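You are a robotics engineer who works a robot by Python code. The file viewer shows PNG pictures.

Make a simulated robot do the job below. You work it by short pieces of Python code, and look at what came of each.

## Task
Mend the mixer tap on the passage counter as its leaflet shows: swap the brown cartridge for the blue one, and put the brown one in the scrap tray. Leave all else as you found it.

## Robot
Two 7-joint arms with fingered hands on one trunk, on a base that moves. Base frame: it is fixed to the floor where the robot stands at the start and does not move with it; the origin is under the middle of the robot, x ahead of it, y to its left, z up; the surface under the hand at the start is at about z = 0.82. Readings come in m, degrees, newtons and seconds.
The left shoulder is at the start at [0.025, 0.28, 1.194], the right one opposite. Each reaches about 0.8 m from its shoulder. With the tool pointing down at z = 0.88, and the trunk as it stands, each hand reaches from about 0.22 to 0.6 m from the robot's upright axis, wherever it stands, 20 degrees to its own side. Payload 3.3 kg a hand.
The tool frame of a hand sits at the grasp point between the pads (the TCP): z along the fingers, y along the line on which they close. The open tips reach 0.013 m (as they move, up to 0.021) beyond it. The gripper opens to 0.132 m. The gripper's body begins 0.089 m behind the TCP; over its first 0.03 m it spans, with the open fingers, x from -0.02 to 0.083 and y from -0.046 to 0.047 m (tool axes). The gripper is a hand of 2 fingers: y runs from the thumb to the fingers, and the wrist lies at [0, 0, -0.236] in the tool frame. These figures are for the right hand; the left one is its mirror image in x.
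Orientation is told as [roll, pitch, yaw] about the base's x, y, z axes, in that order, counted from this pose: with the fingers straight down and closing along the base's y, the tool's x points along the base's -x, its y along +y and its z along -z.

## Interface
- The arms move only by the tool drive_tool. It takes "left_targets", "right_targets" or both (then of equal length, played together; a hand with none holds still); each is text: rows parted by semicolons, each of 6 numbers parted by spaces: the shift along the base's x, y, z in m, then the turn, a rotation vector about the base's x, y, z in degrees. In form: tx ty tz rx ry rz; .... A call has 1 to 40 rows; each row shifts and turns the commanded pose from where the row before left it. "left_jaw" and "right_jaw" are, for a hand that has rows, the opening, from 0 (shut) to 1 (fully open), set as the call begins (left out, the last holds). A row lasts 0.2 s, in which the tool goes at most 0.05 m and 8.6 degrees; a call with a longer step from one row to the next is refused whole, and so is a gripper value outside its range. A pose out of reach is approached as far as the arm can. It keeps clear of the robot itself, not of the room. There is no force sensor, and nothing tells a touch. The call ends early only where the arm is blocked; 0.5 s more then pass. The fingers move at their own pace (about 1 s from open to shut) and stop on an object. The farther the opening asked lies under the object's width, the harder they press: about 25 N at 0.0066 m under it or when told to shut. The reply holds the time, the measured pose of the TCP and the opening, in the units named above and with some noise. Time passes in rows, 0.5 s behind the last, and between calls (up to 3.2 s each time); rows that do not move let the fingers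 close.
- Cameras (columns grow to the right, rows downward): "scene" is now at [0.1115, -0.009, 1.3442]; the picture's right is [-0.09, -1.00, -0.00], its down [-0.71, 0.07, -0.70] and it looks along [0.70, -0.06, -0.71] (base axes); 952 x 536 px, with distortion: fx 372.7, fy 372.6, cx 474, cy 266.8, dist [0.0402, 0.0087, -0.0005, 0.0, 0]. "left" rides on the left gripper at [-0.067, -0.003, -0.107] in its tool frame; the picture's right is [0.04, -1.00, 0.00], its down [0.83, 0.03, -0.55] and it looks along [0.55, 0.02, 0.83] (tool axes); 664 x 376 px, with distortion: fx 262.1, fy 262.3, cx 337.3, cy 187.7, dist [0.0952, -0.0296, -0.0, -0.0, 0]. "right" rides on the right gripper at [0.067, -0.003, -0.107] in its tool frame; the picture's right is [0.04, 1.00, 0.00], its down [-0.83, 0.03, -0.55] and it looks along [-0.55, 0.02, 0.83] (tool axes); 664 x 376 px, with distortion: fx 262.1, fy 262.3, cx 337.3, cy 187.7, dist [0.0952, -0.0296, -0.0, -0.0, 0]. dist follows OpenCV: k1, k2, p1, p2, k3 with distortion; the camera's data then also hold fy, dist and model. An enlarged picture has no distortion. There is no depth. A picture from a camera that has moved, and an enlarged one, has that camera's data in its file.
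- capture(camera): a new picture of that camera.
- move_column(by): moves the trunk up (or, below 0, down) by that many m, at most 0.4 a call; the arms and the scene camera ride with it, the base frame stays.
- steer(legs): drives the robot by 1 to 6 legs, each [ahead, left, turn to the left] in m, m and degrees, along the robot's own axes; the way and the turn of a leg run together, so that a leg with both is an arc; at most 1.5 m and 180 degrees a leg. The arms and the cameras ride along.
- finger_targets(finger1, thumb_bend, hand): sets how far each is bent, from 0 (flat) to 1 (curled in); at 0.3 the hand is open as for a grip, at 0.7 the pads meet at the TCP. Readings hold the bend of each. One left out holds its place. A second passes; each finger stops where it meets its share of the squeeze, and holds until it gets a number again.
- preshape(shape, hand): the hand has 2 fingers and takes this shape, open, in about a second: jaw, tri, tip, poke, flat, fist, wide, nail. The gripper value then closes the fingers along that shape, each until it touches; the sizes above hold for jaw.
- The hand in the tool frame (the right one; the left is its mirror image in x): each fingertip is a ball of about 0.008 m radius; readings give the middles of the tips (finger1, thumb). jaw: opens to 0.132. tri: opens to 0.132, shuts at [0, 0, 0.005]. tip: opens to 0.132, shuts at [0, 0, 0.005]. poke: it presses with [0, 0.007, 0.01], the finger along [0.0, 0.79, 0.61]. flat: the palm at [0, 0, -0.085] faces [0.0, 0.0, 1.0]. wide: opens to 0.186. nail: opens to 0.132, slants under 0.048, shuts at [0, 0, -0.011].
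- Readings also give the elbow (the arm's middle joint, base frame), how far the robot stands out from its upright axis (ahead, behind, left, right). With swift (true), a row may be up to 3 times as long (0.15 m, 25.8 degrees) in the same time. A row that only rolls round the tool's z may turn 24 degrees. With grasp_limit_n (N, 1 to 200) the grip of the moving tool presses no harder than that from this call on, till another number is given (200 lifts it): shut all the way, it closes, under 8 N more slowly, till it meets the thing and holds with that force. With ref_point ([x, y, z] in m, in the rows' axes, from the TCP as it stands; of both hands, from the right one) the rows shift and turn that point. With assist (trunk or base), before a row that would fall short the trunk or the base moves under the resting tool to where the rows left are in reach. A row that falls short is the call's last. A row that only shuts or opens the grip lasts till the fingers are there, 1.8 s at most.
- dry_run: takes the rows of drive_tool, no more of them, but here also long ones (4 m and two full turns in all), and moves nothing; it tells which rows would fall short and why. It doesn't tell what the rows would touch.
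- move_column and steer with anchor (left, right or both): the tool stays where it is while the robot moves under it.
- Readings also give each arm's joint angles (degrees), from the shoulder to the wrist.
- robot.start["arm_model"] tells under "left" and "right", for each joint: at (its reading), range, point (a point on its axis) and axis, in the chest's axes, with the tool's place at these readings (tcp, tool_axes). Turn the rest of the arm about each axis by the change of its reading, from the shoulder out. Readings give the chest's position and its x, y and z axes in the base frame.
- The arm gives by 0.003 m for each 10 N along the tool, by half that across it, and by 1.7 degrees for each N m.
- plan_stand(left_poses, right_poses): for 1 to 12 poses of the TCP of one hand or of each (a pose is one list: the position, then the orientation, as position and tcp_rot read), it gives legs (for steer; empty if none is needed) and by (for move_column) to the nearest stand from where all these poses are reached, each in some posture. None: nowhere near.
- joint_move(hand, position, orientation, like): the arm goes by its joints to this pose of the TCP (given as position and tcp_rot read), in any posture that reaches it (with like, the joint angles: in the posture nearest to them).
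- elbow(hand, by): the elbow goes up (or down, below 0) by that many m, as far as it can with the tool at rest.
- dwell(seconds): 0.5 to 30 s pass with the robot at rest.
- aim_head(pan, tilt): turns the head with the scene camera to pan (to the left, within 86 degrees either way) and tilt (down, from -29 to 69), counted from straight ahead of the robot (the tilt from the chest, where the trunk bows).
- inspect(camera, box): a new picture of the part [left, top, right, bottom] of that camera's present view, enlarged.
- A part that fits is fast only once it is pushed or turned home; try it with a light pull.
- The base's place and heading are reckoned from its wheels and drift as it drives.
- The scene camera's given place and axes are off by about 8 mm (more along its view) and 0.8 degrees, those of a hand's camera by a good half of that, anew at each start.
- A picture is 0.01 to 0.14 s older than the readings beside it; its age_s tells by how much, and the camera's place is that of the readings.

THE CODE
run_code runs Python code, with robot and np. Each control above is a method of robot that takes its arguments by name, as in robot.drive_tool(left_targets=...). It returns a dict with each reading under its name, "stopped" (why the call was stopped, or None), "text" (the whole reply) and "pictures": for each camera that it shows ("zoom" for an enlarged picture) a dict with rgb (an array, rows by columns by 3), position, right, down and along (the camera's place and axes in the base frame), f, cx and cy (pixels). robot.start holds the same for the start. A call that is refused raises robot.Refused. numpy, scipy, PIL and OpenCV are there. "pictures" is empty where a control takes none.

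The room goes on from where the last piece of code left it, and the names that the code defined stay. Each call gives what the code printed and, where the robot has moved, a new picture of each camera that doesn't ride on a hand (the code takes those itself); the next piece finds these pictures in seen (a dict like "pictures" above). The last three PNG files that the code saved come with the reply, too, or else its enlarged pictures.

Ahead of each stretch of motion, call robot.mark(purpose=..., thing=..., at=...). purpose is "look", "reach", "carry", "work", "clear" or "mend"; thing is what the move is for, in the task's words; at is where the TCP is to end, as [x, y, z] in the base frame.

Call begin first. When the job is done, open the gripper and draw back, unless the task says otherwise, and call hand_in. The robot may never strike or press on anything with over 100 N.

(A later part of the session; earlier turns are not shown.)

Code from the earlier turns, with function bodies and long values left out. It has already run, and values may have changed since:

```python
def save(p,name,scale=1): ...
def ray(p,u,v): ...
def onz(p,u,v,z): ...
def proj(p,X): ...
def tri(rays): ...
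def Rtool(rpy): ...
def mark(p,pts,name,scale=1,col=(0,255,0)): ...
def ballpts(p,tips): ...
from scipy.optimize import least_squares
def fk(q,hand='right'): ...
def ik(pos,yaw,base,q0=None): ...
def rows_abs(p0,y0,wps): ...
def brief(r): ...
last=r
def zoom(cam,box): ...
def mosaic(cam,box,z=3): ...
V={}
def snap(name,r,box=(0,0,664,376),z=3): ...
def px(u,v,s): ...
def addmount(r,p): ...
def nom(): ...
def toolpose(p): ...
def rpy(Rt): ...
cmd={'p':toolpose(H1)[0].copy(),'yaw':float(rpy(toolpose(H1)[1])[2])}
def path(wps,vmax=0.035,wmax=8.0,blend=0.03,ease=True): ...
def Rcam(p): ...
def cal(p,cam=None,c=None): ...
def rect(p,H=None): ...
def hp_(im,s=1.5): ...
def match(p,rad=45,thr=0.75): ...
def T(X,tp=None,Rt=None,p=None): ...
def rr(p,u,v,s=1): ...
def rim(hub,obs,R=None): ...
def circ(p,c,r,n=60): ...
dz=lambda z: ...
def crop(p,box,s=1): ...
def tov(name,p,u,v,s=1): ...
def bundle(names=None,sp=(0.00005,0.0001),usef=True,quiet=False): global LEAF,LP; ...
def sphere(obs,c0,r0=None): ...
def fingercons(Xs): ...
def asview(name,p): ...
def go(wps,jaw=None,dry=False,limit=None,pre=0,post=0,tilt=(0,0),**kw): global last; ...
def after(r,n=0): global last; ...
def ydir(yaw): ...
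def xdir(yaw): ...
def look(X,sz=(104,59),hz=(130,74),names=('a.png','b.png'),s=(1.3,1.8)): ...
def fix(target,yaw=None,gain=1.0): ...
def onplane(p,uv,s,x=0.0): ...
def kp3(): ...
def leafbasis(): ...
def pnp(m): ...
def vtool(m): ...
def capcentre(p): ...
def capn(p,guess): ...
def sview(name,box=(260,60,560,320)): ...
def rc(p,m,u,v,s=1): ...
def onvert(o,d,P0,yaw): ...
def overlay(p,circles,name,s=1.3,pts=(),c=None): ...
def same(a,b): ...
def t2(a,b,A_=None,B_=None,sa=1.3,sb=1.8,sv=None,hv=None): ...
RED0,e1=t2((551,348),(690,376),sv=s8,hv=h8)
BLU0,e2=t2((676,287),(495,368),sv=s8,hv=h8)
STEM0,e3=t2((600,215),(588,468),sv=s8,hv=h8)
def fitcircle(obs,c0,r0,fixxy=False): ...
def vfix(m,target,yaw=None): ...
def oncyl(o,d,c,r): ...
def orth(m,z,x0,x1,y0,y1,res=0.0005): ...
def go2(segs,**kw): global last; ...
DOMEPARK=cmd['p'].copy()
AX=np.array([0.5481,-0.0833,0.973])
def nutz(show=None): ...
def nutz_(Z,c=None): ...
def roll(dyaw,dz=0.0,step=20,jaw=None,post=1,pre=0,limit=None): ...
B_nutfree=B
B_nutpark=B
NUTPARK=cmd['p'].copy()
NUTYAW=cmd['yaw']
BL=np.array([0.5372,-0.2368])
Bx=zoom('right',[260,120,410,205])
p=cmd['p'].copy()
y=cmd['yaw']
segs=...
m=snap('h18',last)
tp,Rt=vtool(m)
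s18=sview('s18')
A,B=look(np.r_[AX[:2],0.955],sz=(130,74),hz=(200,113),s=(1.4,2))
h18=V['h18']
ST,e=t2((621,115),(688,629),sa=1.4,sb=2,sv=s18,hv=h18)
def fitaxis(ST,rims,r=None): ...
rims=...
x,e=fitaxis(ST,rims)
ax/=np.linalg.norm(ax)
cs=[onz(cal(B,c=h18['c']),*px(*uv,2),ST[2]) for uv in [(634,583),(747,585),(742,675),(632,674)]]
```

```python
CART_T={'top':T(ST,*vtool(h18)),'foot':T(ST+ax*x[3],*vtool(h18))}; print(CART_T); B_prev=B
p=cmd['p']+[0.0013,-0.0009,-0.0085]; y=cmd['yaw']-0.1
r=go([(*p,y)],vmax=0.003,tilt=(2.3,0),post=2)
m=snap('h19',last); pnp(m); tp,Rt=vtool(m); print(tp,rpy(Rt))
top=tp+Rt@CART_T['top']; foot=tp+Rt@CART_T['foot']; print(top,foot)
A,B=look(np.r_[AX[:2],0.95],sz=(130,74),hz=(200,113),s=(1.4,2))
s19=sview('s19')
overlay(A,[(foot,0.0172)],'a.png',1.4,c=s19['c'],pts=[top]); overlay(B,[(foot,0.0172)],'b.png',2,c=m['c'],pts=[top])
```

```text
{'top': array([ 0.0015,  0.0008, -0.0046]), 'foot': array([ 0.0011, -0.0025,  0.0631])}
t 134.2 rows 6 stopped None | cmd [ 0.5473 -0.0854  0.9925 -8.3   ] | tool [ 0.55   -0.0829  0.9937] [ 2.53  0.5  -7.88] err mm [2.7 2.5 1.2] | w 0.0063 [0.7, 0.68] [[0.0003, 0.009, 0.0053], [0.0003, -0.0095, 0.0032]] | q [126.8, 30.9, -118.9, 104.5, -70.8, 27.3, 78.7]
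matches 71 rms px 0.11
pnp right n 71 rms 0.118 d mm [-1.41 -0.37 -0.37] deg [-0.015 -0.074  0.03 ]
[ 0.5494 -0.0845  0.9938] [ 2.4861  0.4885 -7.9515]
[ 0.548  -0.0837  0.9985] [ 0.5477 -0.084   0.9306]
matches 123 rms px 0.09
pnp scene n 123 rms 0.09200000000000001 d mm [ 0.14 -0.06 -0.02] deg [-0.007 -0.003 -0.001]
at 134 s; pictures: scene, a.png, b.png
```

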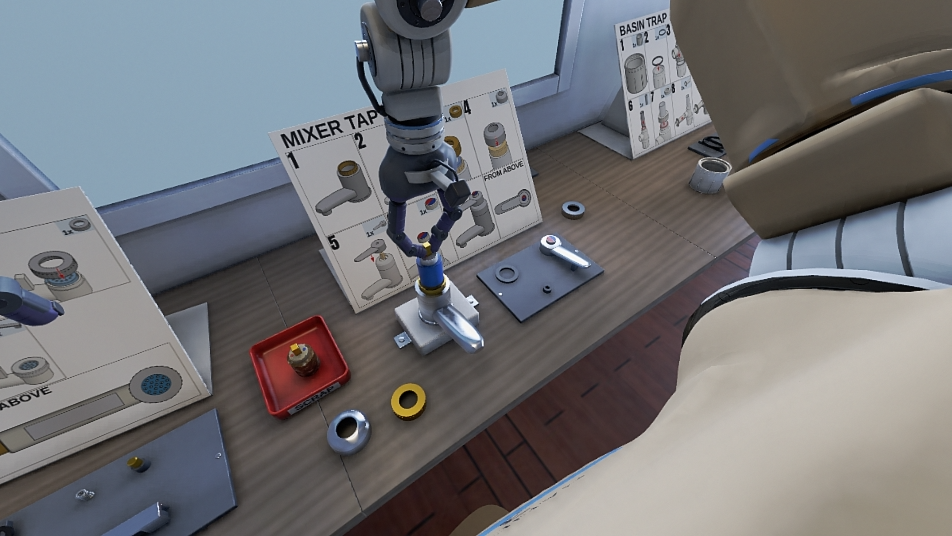

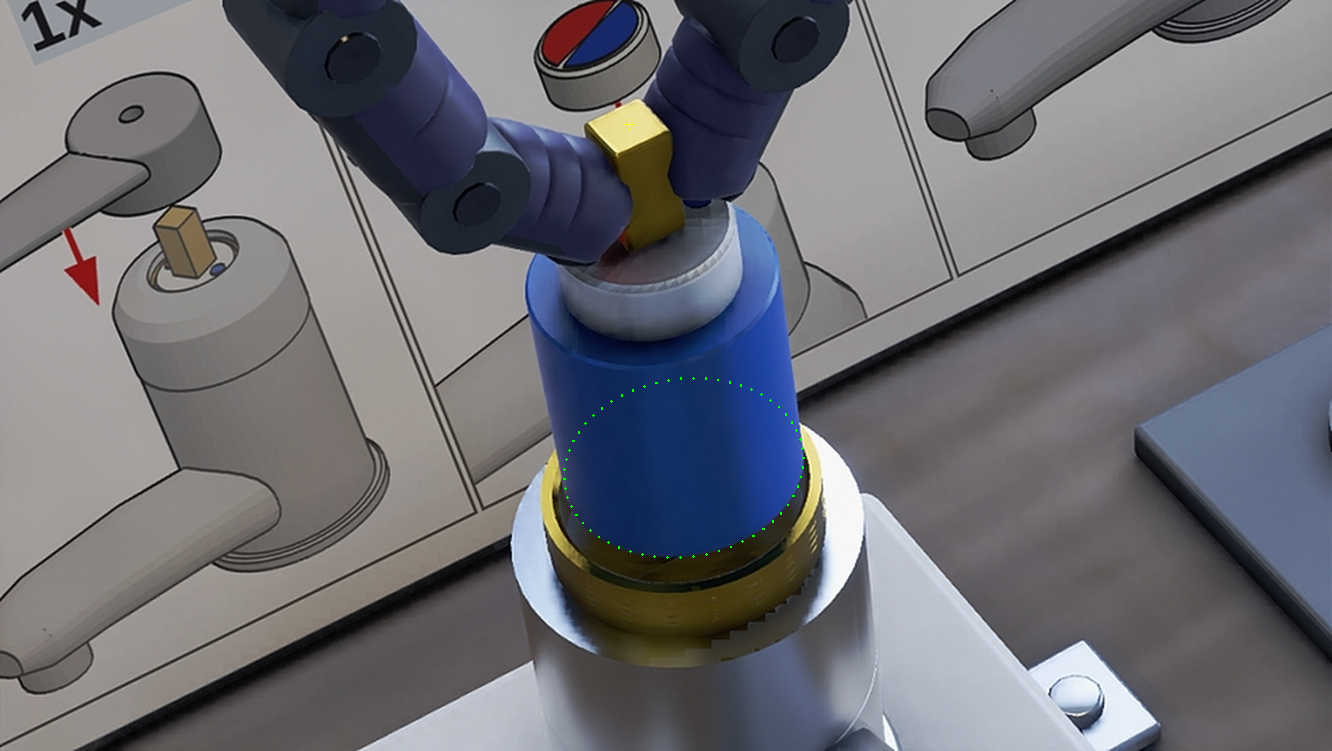

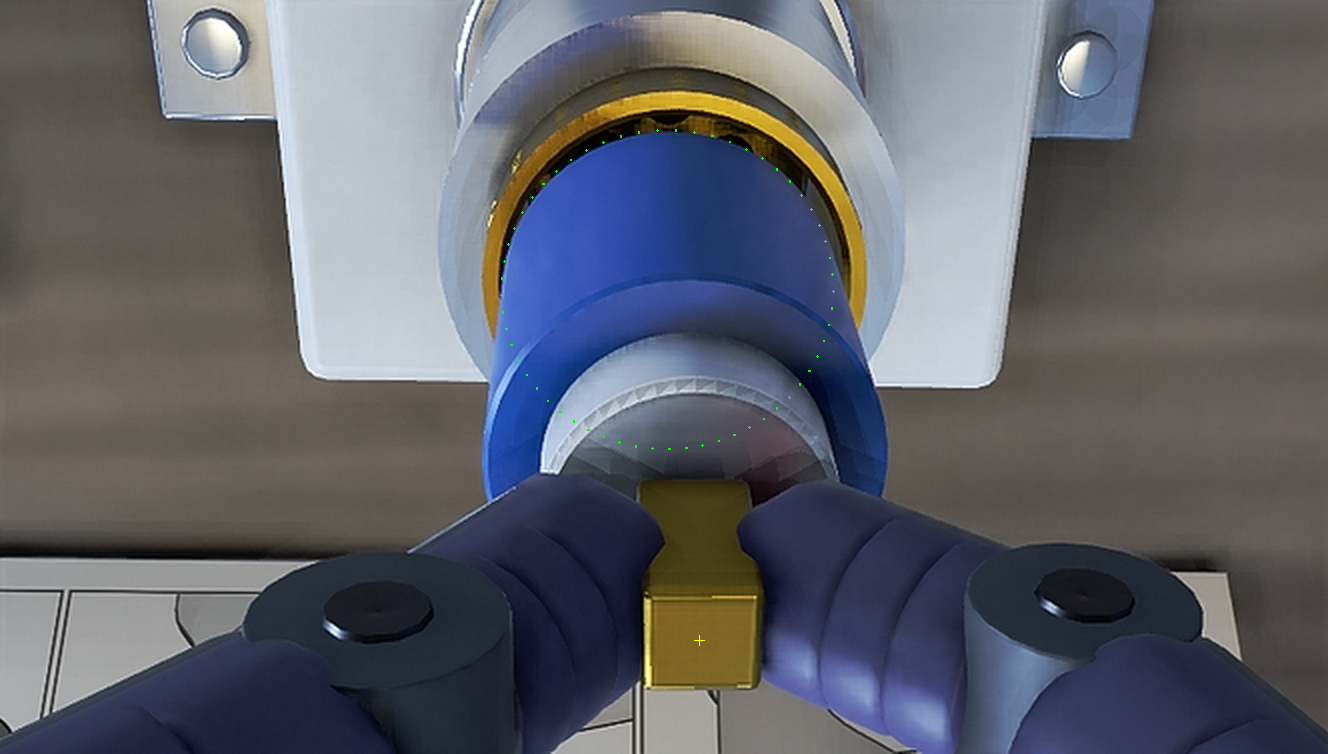

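```python
p=cmd['p']+[0.0004,0.0005,0]; y=cmd['yaw']
r=go([(p[0],p[1],p[2]-0.002,y),(p[0],p[1],p[2]-0.010,y)],vmax=0.003,blend=0,post=0)
m=snap('h20',last); pnp(m); tp,Rt=vtool(m); print(tp,rpy(Rt))
top=tp+Rt@CART_T['top']; foot=tp+Rt@CART_T['foot']; print(top,foot)
A,B=look(np.r_[AX[:2],0.945],sz=(130,74),hz=(200,113),s=(1.4,2))
overlay(B,[(top+(foot-top)*0.0281/0.0678,0.0172)],'b.png',2,c=m['c'],pts=[top])
```

```text
t 135.5 rows 5 stopped None | cmd [ 0.5477 -0.0849  0.9825 -8.3   ] | tool [ 0.5497 -0.0827  0.9834] [ 2.51  0.46 -7.86] err mm [2.  2.2 0.9] | w 0.0063 [0.7, 0.68] [[0.0003, 0.009, 0.0053], [0.0003, -0.0095, 0.0032]] | q [125.2, 30.9, -119.0, 104.8, -70.0, 25.7, 79.3]
matches 69 rms px 0.1
pnp right n 69 rms 0.11200000000000002 d mm [-0.26 -0.01 -0.47] deg [ 0.066 -0.098  0.07 ]
[ 0.5492 -0.0831  0.9837] [ 2.4604  0.5296 -7.9701]
[ 0.5479 -0.0823  0.9884] [ 0.5476 -0.0826  0.9206]
at 136 s; pictures: scene, a.png, b.png
```

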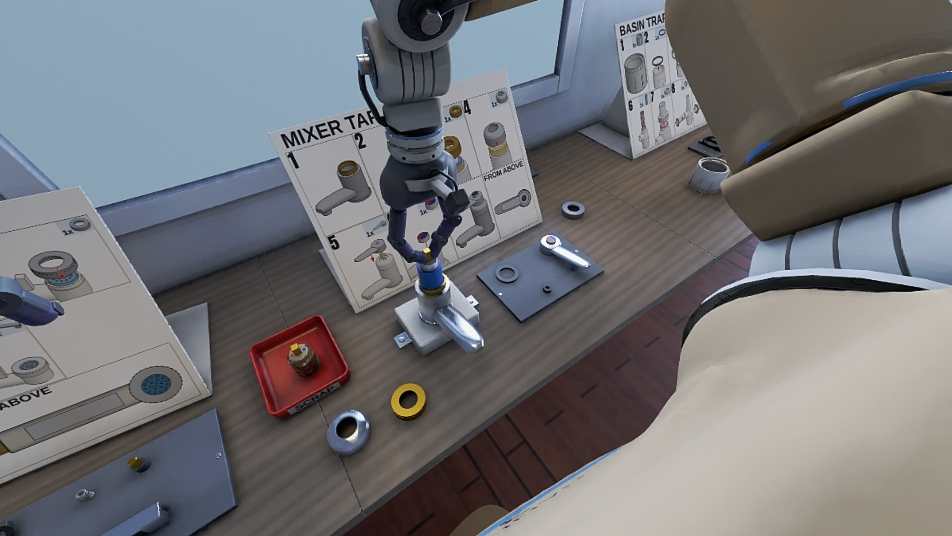

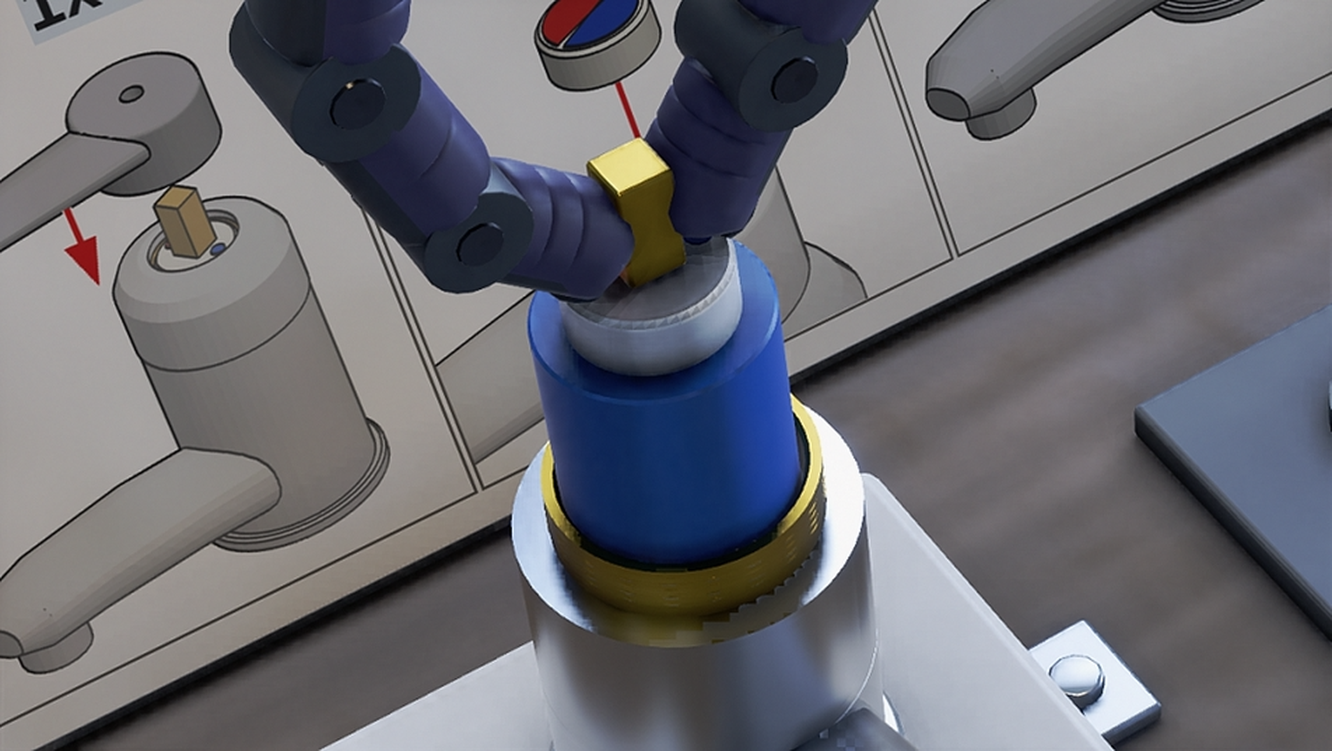

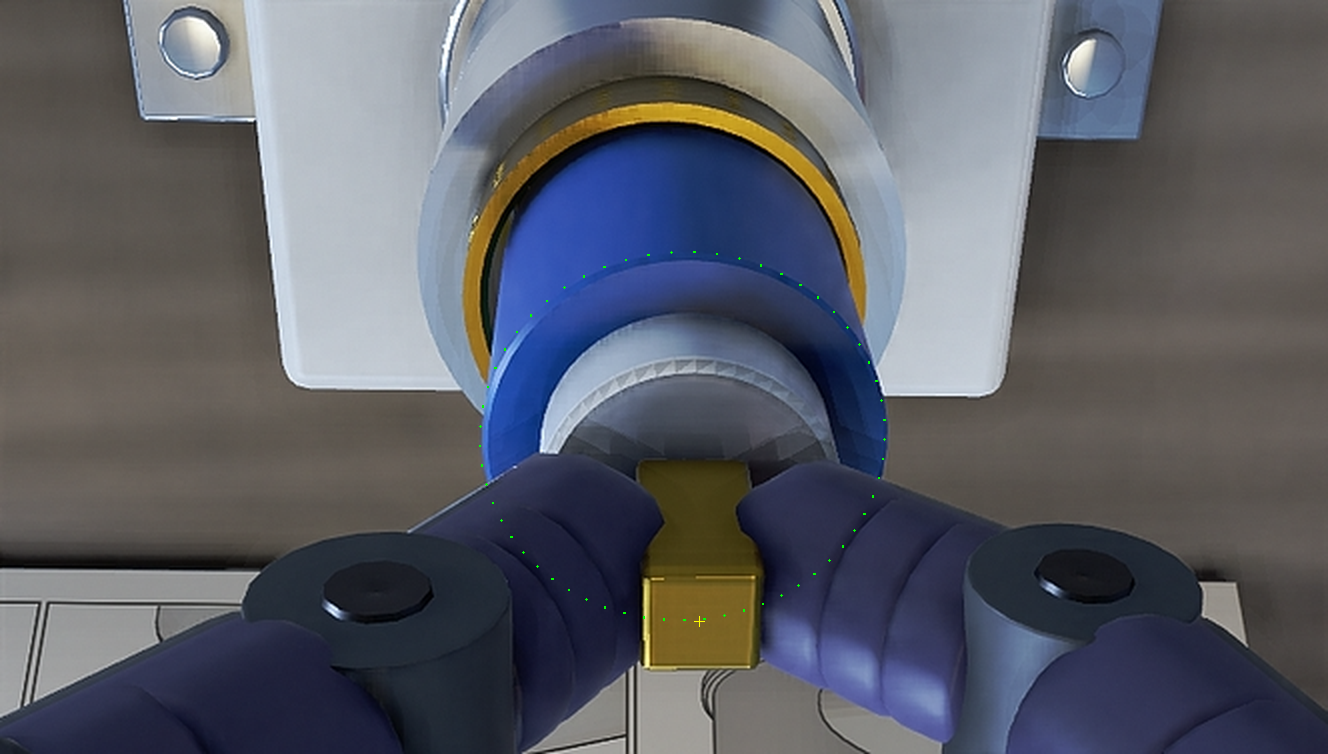

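```python
robot.mark(purpose='work',thing='blue cartridge',at=[AX[0],AX[1],0.954])
p=cmd['p']+[0.0002,-0.0007,0]; y=cmd['yaw']
r=go2([([(p[0],p[1],p[2]-0.024,y)],dict(vmax=0.007)),([(p[0],p[1],p[2]-0.032,y)],dict(vmax=0.003,ease=False))],post=1)
m=snap('h21',last); pnp(m); tp,Rt=vtool(m); print(tp,rpy(Rt))
top=tp+Rt@CART_T['top']; foot=tp+Rt@CART_T['foot']; print(top,foot)
A,B=look(np.r_[AX[:2],0.94],sz=(90,51),hz=(170,96),s=(1.4,2)); s21=sview('s21')
overlay(A,[(np.r_[AX[:2],0.9589-0.0281],0.0172)],'a.png',1.4,c=s21['c'],pts=[STEM0])
overlay(B,[(np.r_[AX[:2],0.9589-0.0281],0.0172)],'b.png',2,c=m['c'],pts=[STEM0])
```

```text
t 137.4 rows 9 stopped None | cmd [ 0.5479 -0.0856  0.9505 -8.3   ] | tool [ 0.55   -0.0828  0.9548] [ 2.37  0.46 -7.85] err mm [2.1 2.8 4.3] | w 0.0066 [0.7, 0.68] [[-0.001, 0.0084, 0.0037], [0.0003, -0.0095, 0.0032]] | q [121.2, 31.4, -119.7, 105.4, -68.0, 21.3, 79.6]
matches 57 rms px 0.11
pnp right n 57 rms 0.118 d mm [-1.68 -0.53 -0.11] deg [-0.007  0.028  0.158]
[ 0.5494 -0.0843  0.9546] [ 2.482   0.4595 -7.9695]
[ 0.548  -0.0835  0.9592] [ 0.5478 -0.0838  0.8914]
matches 119 rms px 0.07
pnp scene n 119 rms 0.074 d mm [-0.12 -0.23  0.4 ] deg [-0.023  0.002 -0.007]
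at 137 s; pictures: scene, a.png, b.png
```

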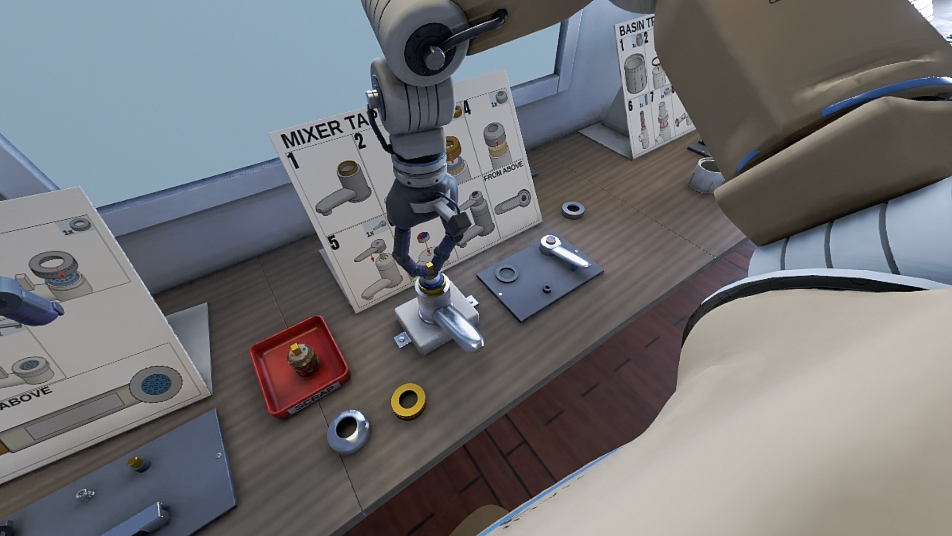

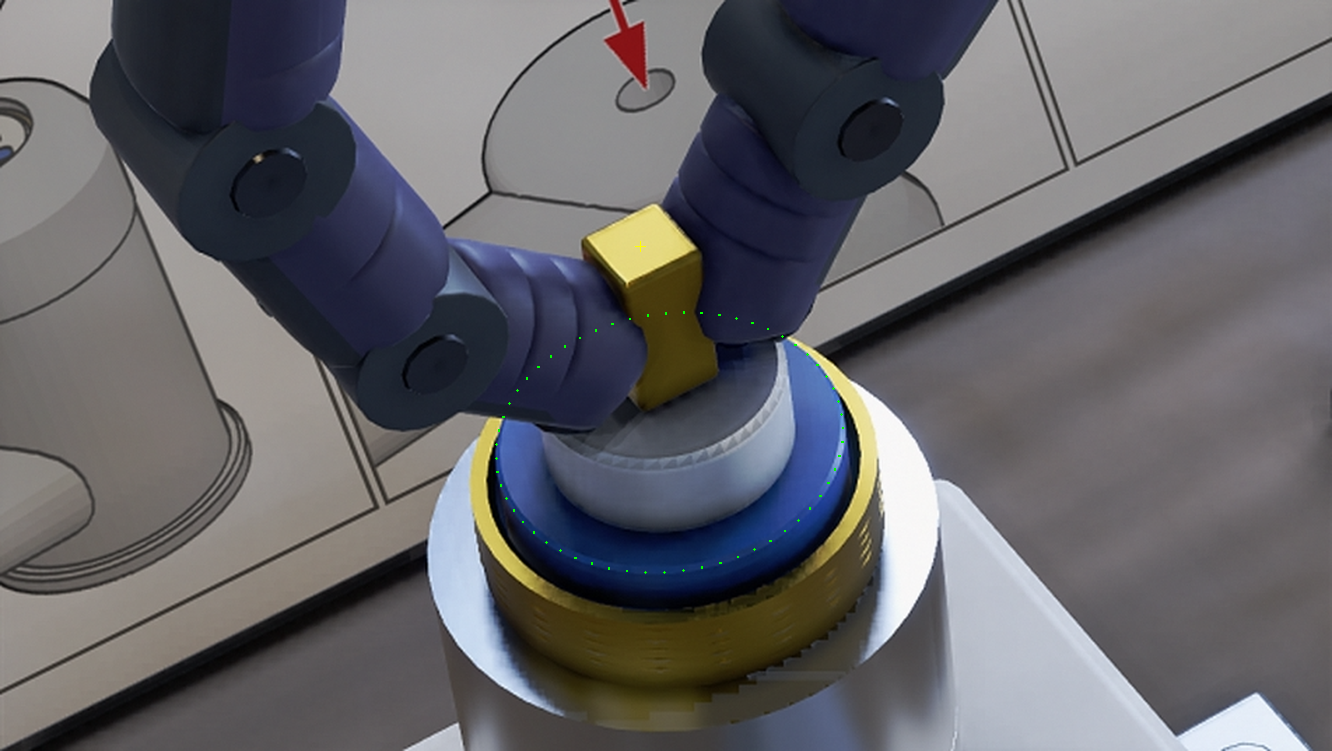

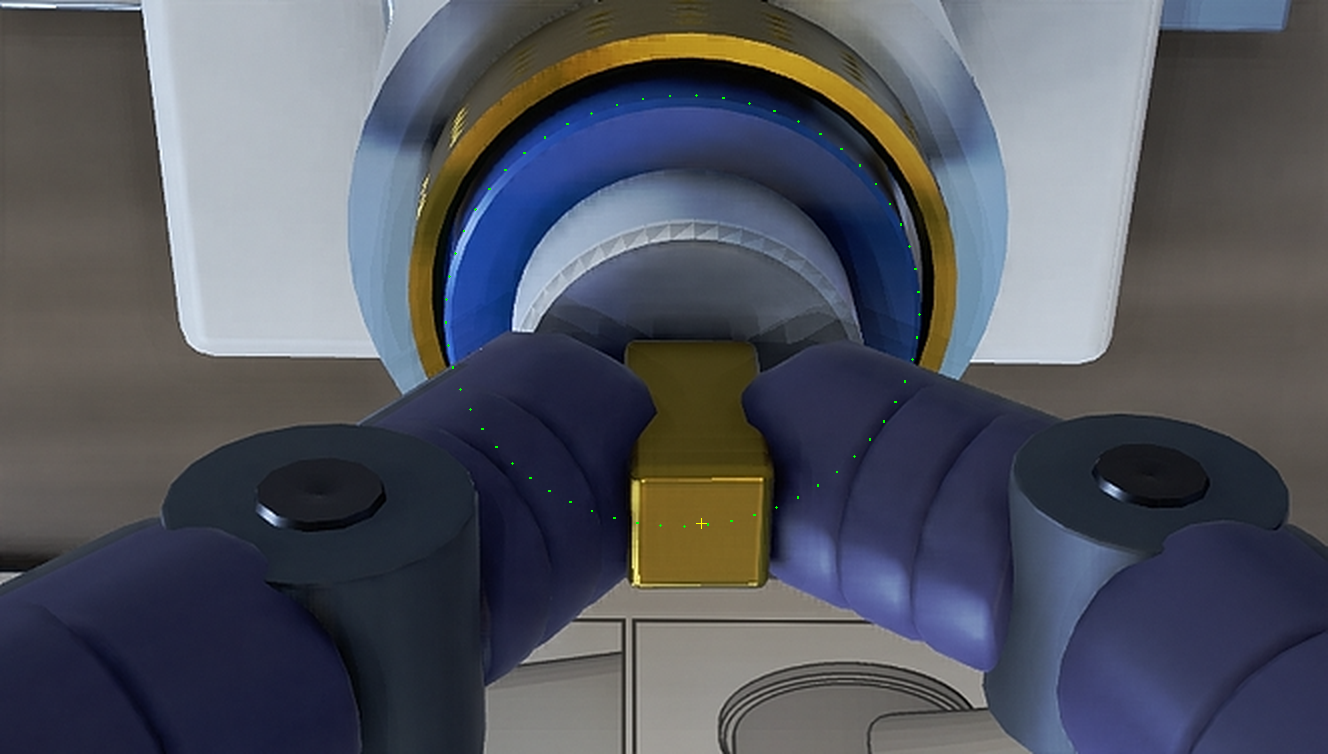

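```python
robot.mark(purpose='clear',thing='blue cartridge',at=[AX[0],AX[1],0.99])
p=cmd['p'].copy(); y=cmd['yaw']
r=go([(p[0],p[1],p[2]+0.003,y)],jaw=0.46,post=2)
r=go([(p[0],p[1],0.988,y)],vmax=0.015,tilt=(-2.45,-0.45),post=1)
m=snap('h22',last); pnp(m); tp,Rt=vtool(m); print(tp,rpy(Rt)); s22=sview('s22')
A,B=look(np.r_[AX[:2],0.935],sz=(100,57),hz=(170,96))
Zn=zoom('scene',[315,375,445,460]); Zn['cam']='scene'; save(Zn,'c.png',1.3)
```

```text
t 138.5 rows 3 stopped None | cmd [ 0.5479 -0.0856  0.9535 -8.3   ] | tool [ 0.55   -0.0822  0.9542] [ 2.37  0.54 -7.82] err mm [2.1 3.4 0.7] | w 0.0597 [0.52, 0.52] [[0.0, 0.0384, 0.0046], [-0.0002, -0.0381, 0.0045]] | q [121.2, 31.4, -119.6, 105.6, -68.0, 21.3, 79.8]
t 139.9 rows 5 stopped None | cmd [ 0.5479 -0.0856  0.988  -8.3   ] | tool [ 0.5509 -0.0835  0.9896] [ 0.27 -0.8  -7.94] err mm [3.  2.1 1.6] | w 0.0602 [0.52, 0.51] [[0.0, 0.0384, 0.0046], [-0.0003, -0.0383, 0.0041]] | q [125.7, 29.4, -117.8, 105.1, -72.4, 24.9, 80.3]
matches 76 rms px 0.2
pnp right n 76 rms 0.21000000000000002 d mm [-0.32 -0.78 -0.18] deg [-0.042 -0.016  0.029]
[ 0.5502 -0.0838  0.9893] [ 0.2766 -0.8468 -7.9708]
matches 114 rms px 0.09
pnp scene n 114 rms 0.09000000000000001 d mm [-0.01  0.11 -0.17] deg [ 0.005  0.001 -0.001]
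at 140 s; pictures: scene, a.png, b.png, c.png
```

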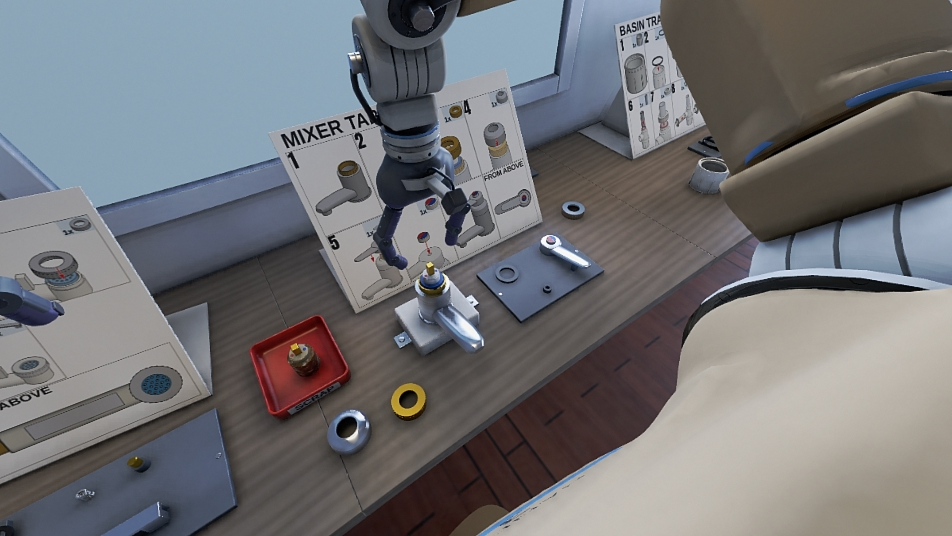

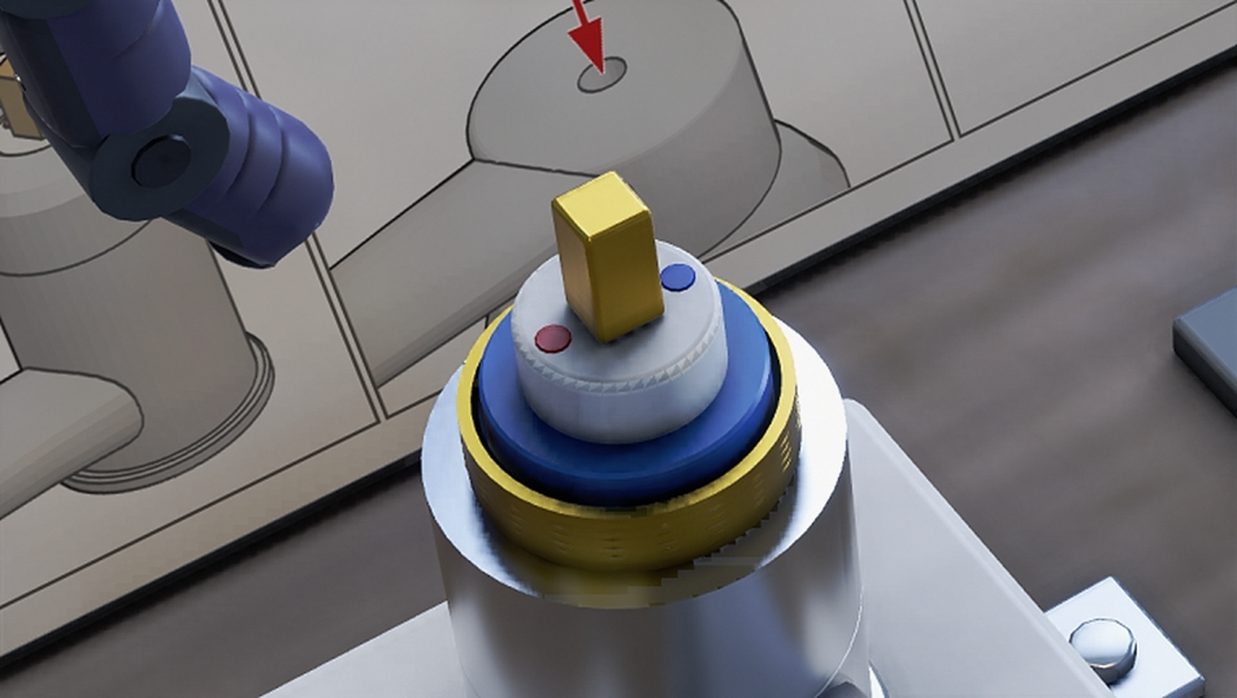

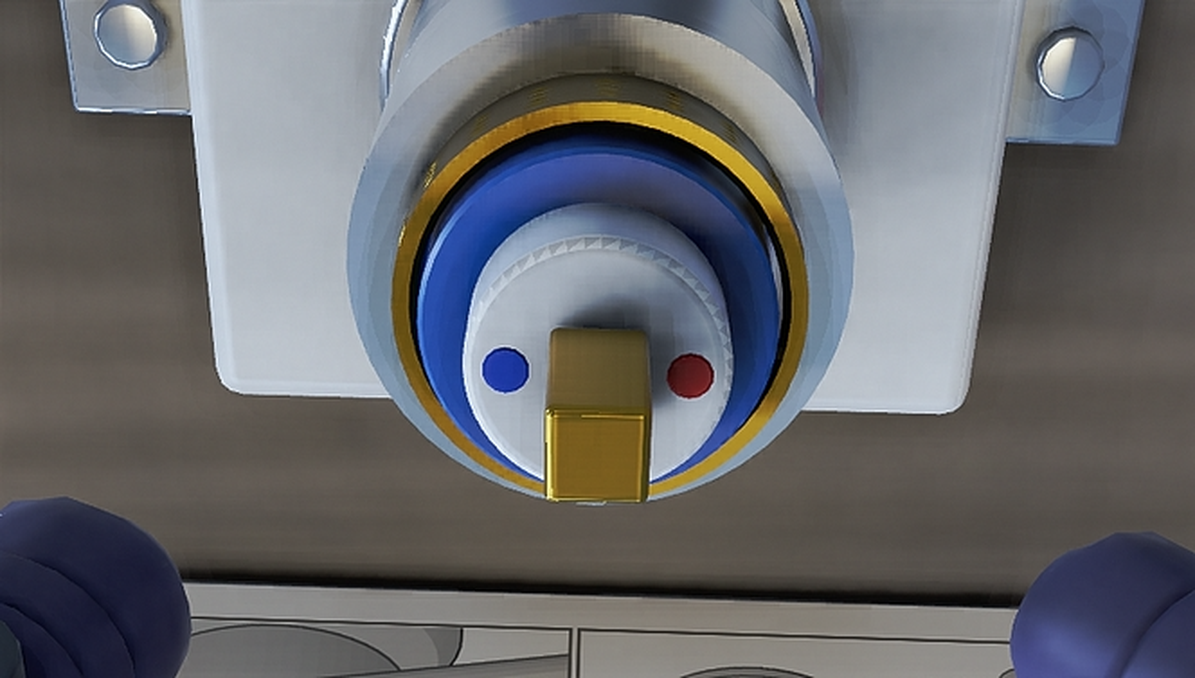

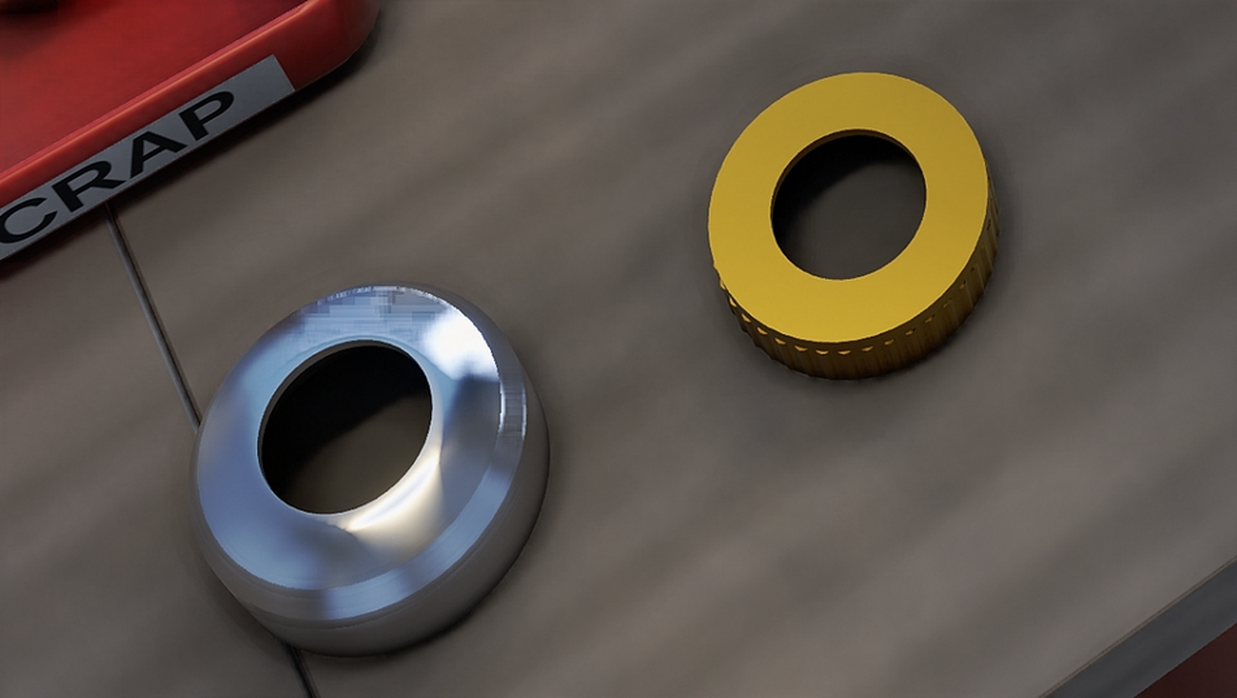

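```python
h22=V['h22']
R1,e1=t2((553,339),(690,376),sv=s22,hv=h22); B1,e2=t2((677,277),(505,370),sv=s22,hv=h22); S1_,e3=t2((602,206),(596,455),sv=s22,hv=h22)
d=R1-B1; print((R1+B1)/2-(RED0+BLU0)/2,np.degrees(np.arctan2(d[1],d[0])),S1_-STEM0,e1,e2,e3)
def circ_on(p,c,pts,s,z):
    P=np.array([onz(cal(p,c=c),*px(*uv,s),z)[:2] for uv in pts]); A_=np.c_[2*P,np.ones(len(P))]; x=np.linalg.lstsq(A_,(P**2).sum(1),rcond=None)[0]
    return x[:2],np.sqrt(x[2]+x[0]**2+x[1]**2)
print('nut',circ_on(Zn,s22['c'],[(708,225),(760,113),(862,72),(960,112),(989,190),(935,302),(835,342),(740,305)],1.3,0.840),NUTPARK)
print('dome',circ_on(Zn,s22['c'],[(258,455),(290,375),(365,340),(420,365),(433,410),(400,480),(325,514),(275,495)],1.3,0.851),DOMEPARK)
robot.mark(purpose='reach',thing='brass nut of the mixer tap',at=[0.465,0.034,0.839])
p=cmd['p'].copy()
segs=[([(0.515,-0.02,0.99,8),(NUTPARK[0],NUTPARK[1],0.93,25),(NUTPARK[0],NUTPARK[1],0.86,NUTYAW)],dict(vmax=0.035,blend=0.03)),([(NUTPARK[0],NUTPARK[1],NUTPARK[2],NUTYAW)],dict(vmax=0.008))]
r=go2(segs,tilt=(0.0,0.6),post=1)
def samebox(ref,name,s=1.8):
    pass
A,B=look(np.array([0.465,0.032,0.835]),sz=(140,79),hz=(260,147))
def ctr(p,pts,s):
    """circle centre in the tool frame from its outline in a hand picture, given the tool z of its plane"""
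    return None
```

```text
[ 0.0001 -0.0002 -0.0002] 82.13217752309328 [ 0.0001 -0.0003 -0.0004] [0.0001, 0.0001] [0.0, 0.0] [0.0001, 0.0001]
nut (array([0.4635, 0.034 ]), np.float64(0.02320841445410434)) [0.463  0.032  0.8382]
dome (array([0.4826, 0.1141]), np.float64(0.013286890561723892)) [0.481  0.114  0.8405]
t 143.3 rows 13 stopped None | cmd [ 0.463   0.032   0.8382 27.    ] | tool [0.4648 0.0347 0.8377] [ 0.31  0.12 27.27] err mm [ 1.8  2.7 -0.5] | w 0.0602 [0.52, 0.51] [[0.0, 0.0384, 0.0046], [-0.0003, -0.0383, 0.0041]] | q [105.1, 9.0, -120.7, 114.5, -58.5, 1.0, 74.6]
at 143 s; pictures: scene, a.png, b.png
```

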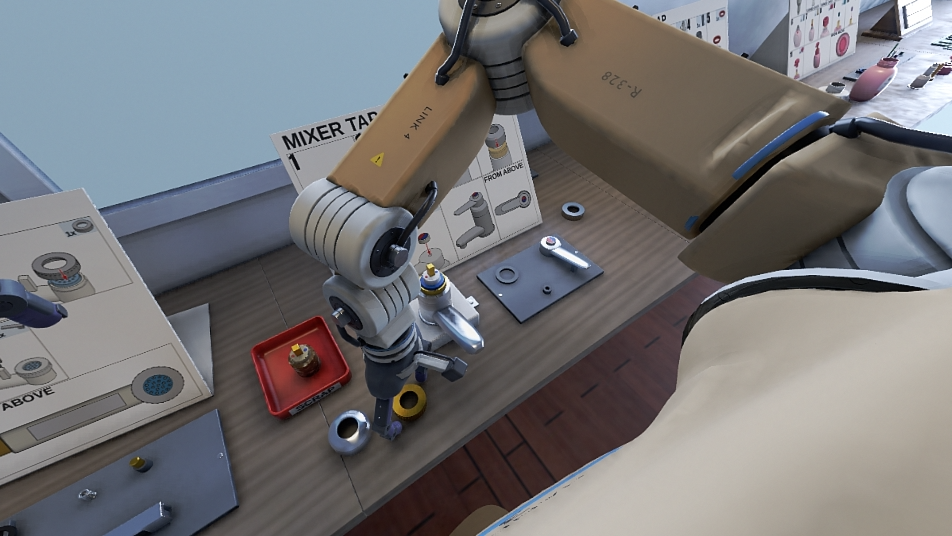

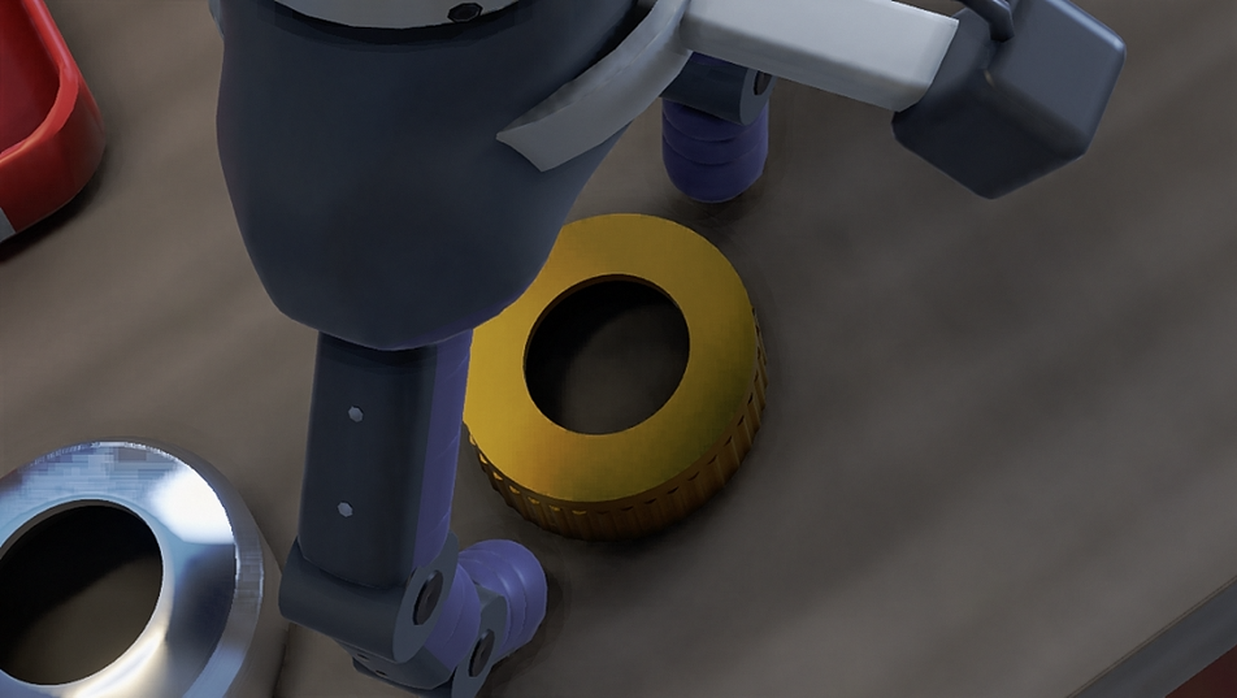

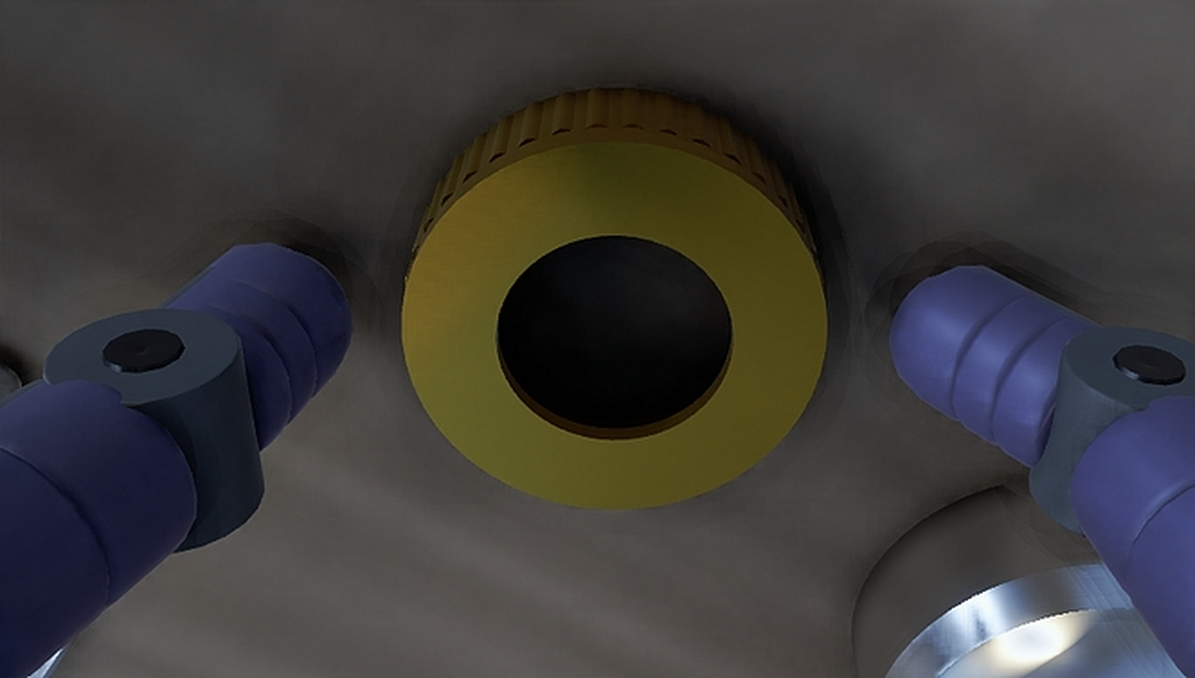

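```python
def toolrays(p,pts,s):
    tp,Rt=toolpose(p); out=[]
    for uv in pts:
        o,d=rr(p,*uv,s); out.append((Rt.T@(o-tp),Rt.T@d))
    return out
def circ_tool(p,s,sets,z0=0.0,tilt=False):
    """sets: (points, radius, depth below the first circle); centre of the first circle in the tool frame"""
    RS=[(toolrays(p,pts,s),r_,dz) for pts,r_,dz in sets]
    def f(x):
        n=np.array([x[3],x[4],1.]) if tilt else np.array([0,0,1.]); n=n/np.linalg.norm(n); out=[]
        for rays,r_,dz in RS:
            c=x[:3]+n*dz
            for o,d in rays: out.append(np.linalg.norm(o+d*((c-o)@n)/(d@n)-c)-r_)
        return np.array(out)*1000
    s_=least_squares(f,[0,0,z0,0,0] if tilt else [0,0,z0],x_scale=0.001); return s_.x,np.round(np.abs(s_.fun).max(),2)
print('now',circ_tool(B,1.8,[([(402,325),(440,215),(520,158),(612,141),(710,162),(790,225),(827,330),(790,430),(710,490),(615,509),(520,487),(440,425)],0.0232,0),([(497,335),(530,268),(615,235),(700,270),(733,335),(700,405),(615,439),(530,405)],0.0129,0)]))
print('parked',circ_tool(B_nutpark,1.8,[([(447,245),(530,183),(625,166),(720,188),(800,250),(800,458),(720,518),(625,538),(525,515),(445,450)],0.0232,0),([(503,362),(537,295),(625,261),(710,295),(745,362),(710,433),(625,467),(537,433)],0.0129,0)]))
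print('free',circ_tool(B_nutfree,1.8,[([(340,255),(450,165),(580,141),(710,168),(820,260),(820,510),(710,597),(580,624),(450,595),(340,505)],0.0232,0),([(420,400),(465,310),(577,266),(690,310),(735,400)],0.0129,0)]))
```

```text
now (array([ 0.    , -0.0003,  0.0033]), np.float64(0.28))
parked (array([-0.0009,  0.0008,  0.    ]), np.float64(0.37))
free (array([-0.0003,  0.0006, -0.0004]), np.float64(0.3))
at 143 s; pictures: none, as the robot has not moved
```

```python
p=cmd['p']+[0,0,-0.0024]; y=cmd['yaw']
r=go([(*p,y)],jaw=0.0,limit=25,post=4)
Bn=zoom('right',[237,110,437,223]); Bn['cam']='right'; save(Bn,'c.png',1.8)
```

```text
t 144.7 rows 5 stopped None | cmd [ 0.463   0.032   0.8358 27.    ] | tool [0.4649 0.034  0.8367] [ 0.27  0.05 27.26] err mm [1.9 2.  0.9] | w 0.0406 [0.58, 0.58] [[0.0004, 0.0286, 0.0046], [0.0002, -0.028, 0.0041]] | q [104.7, 9.0, -120.9, 114.3, -58.4, 0.7, 74.5]
at 145 s; pictures: scene, c.png
```

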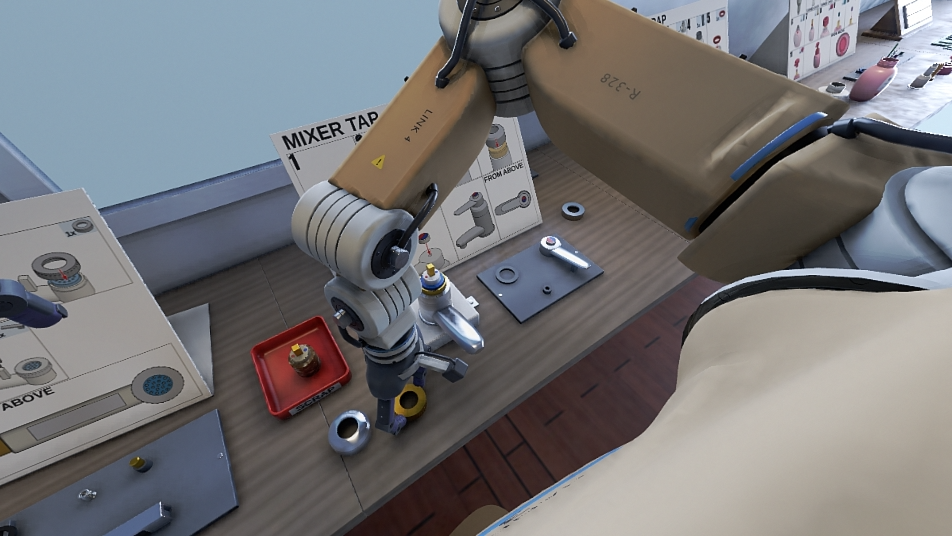

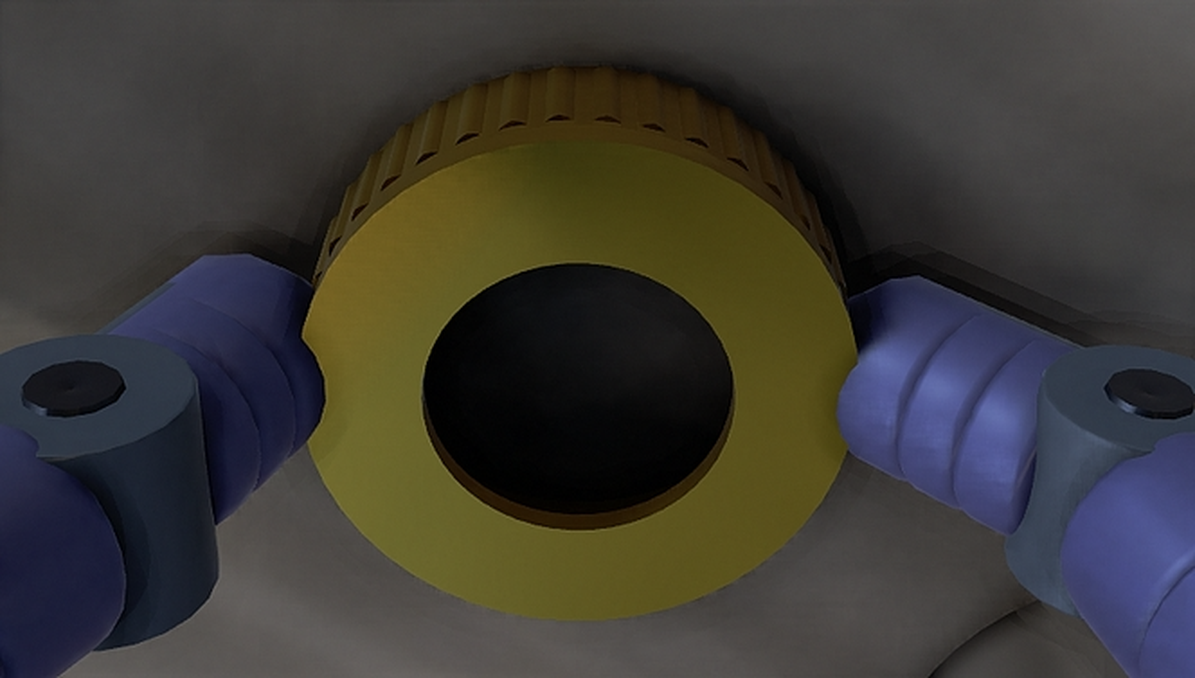

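```python
robot.mark(purpose='carry',thing='brass nut of the mixer tap',at=[AX[0],AX[1],0.937])
p=cmd['p'].copy(); y=cmd['yaw']
segs=[([(p[0],p[1],0.93,y),(0.51,-0.025,0.992,y),(0.5462,-0.0848,0.992,y),(0.5462,-0.0848,0.97,y)],dict(vmax=0.033,blend=0.014)),([(0.5462,-0.0848,0.951,y)],dict(vmax=0.007))]
r=go2(segs,post=2)
m=snap('h23',last); pnp(m); tp,Rt=vtool(m); print(tp,rpy(Rt)); s23=sview('s23')
A,B=look(np.r_[AX[:2],0.945],sz=(90,51),hz=(200,113),s=(1.4,2))
```

```text
t 148.0 rows 16 stopped None | cmd [ 0.5462 -0.0848  0.951  27.    ] | tool [ 0.5487 -0.0835  0.9521] [ 0.32 -0.01 27.3 ] err mm [2.5 1.3 1.1] | w 0.0405 [0.58, 0.58] [[0.0004, 0.0286, 0.0046], [0.0002, -0.028, 0.0041]] | q [122.8, 28.4, -123.0, 105.8, -66.1, 21.7, 46.7]
matches 35 rms px 0.12
pnp right n 35 rms 0.126 d mm [ 0.48 -0.08 -0.43] deg [-0.071  0.015  0.09 ]
[ 0.5483 -0.0831  0.9525] [ 0.3823 -0.0808 27.2301]
matches 114 rms px 0.06
pnp scene n 114 rms 0.068 d mm [ 0.16 -0.08 -0.  ] deg [-0.005 -0.003 -0.001]
at 148 s; pictures: scene, a.png, b.png
```

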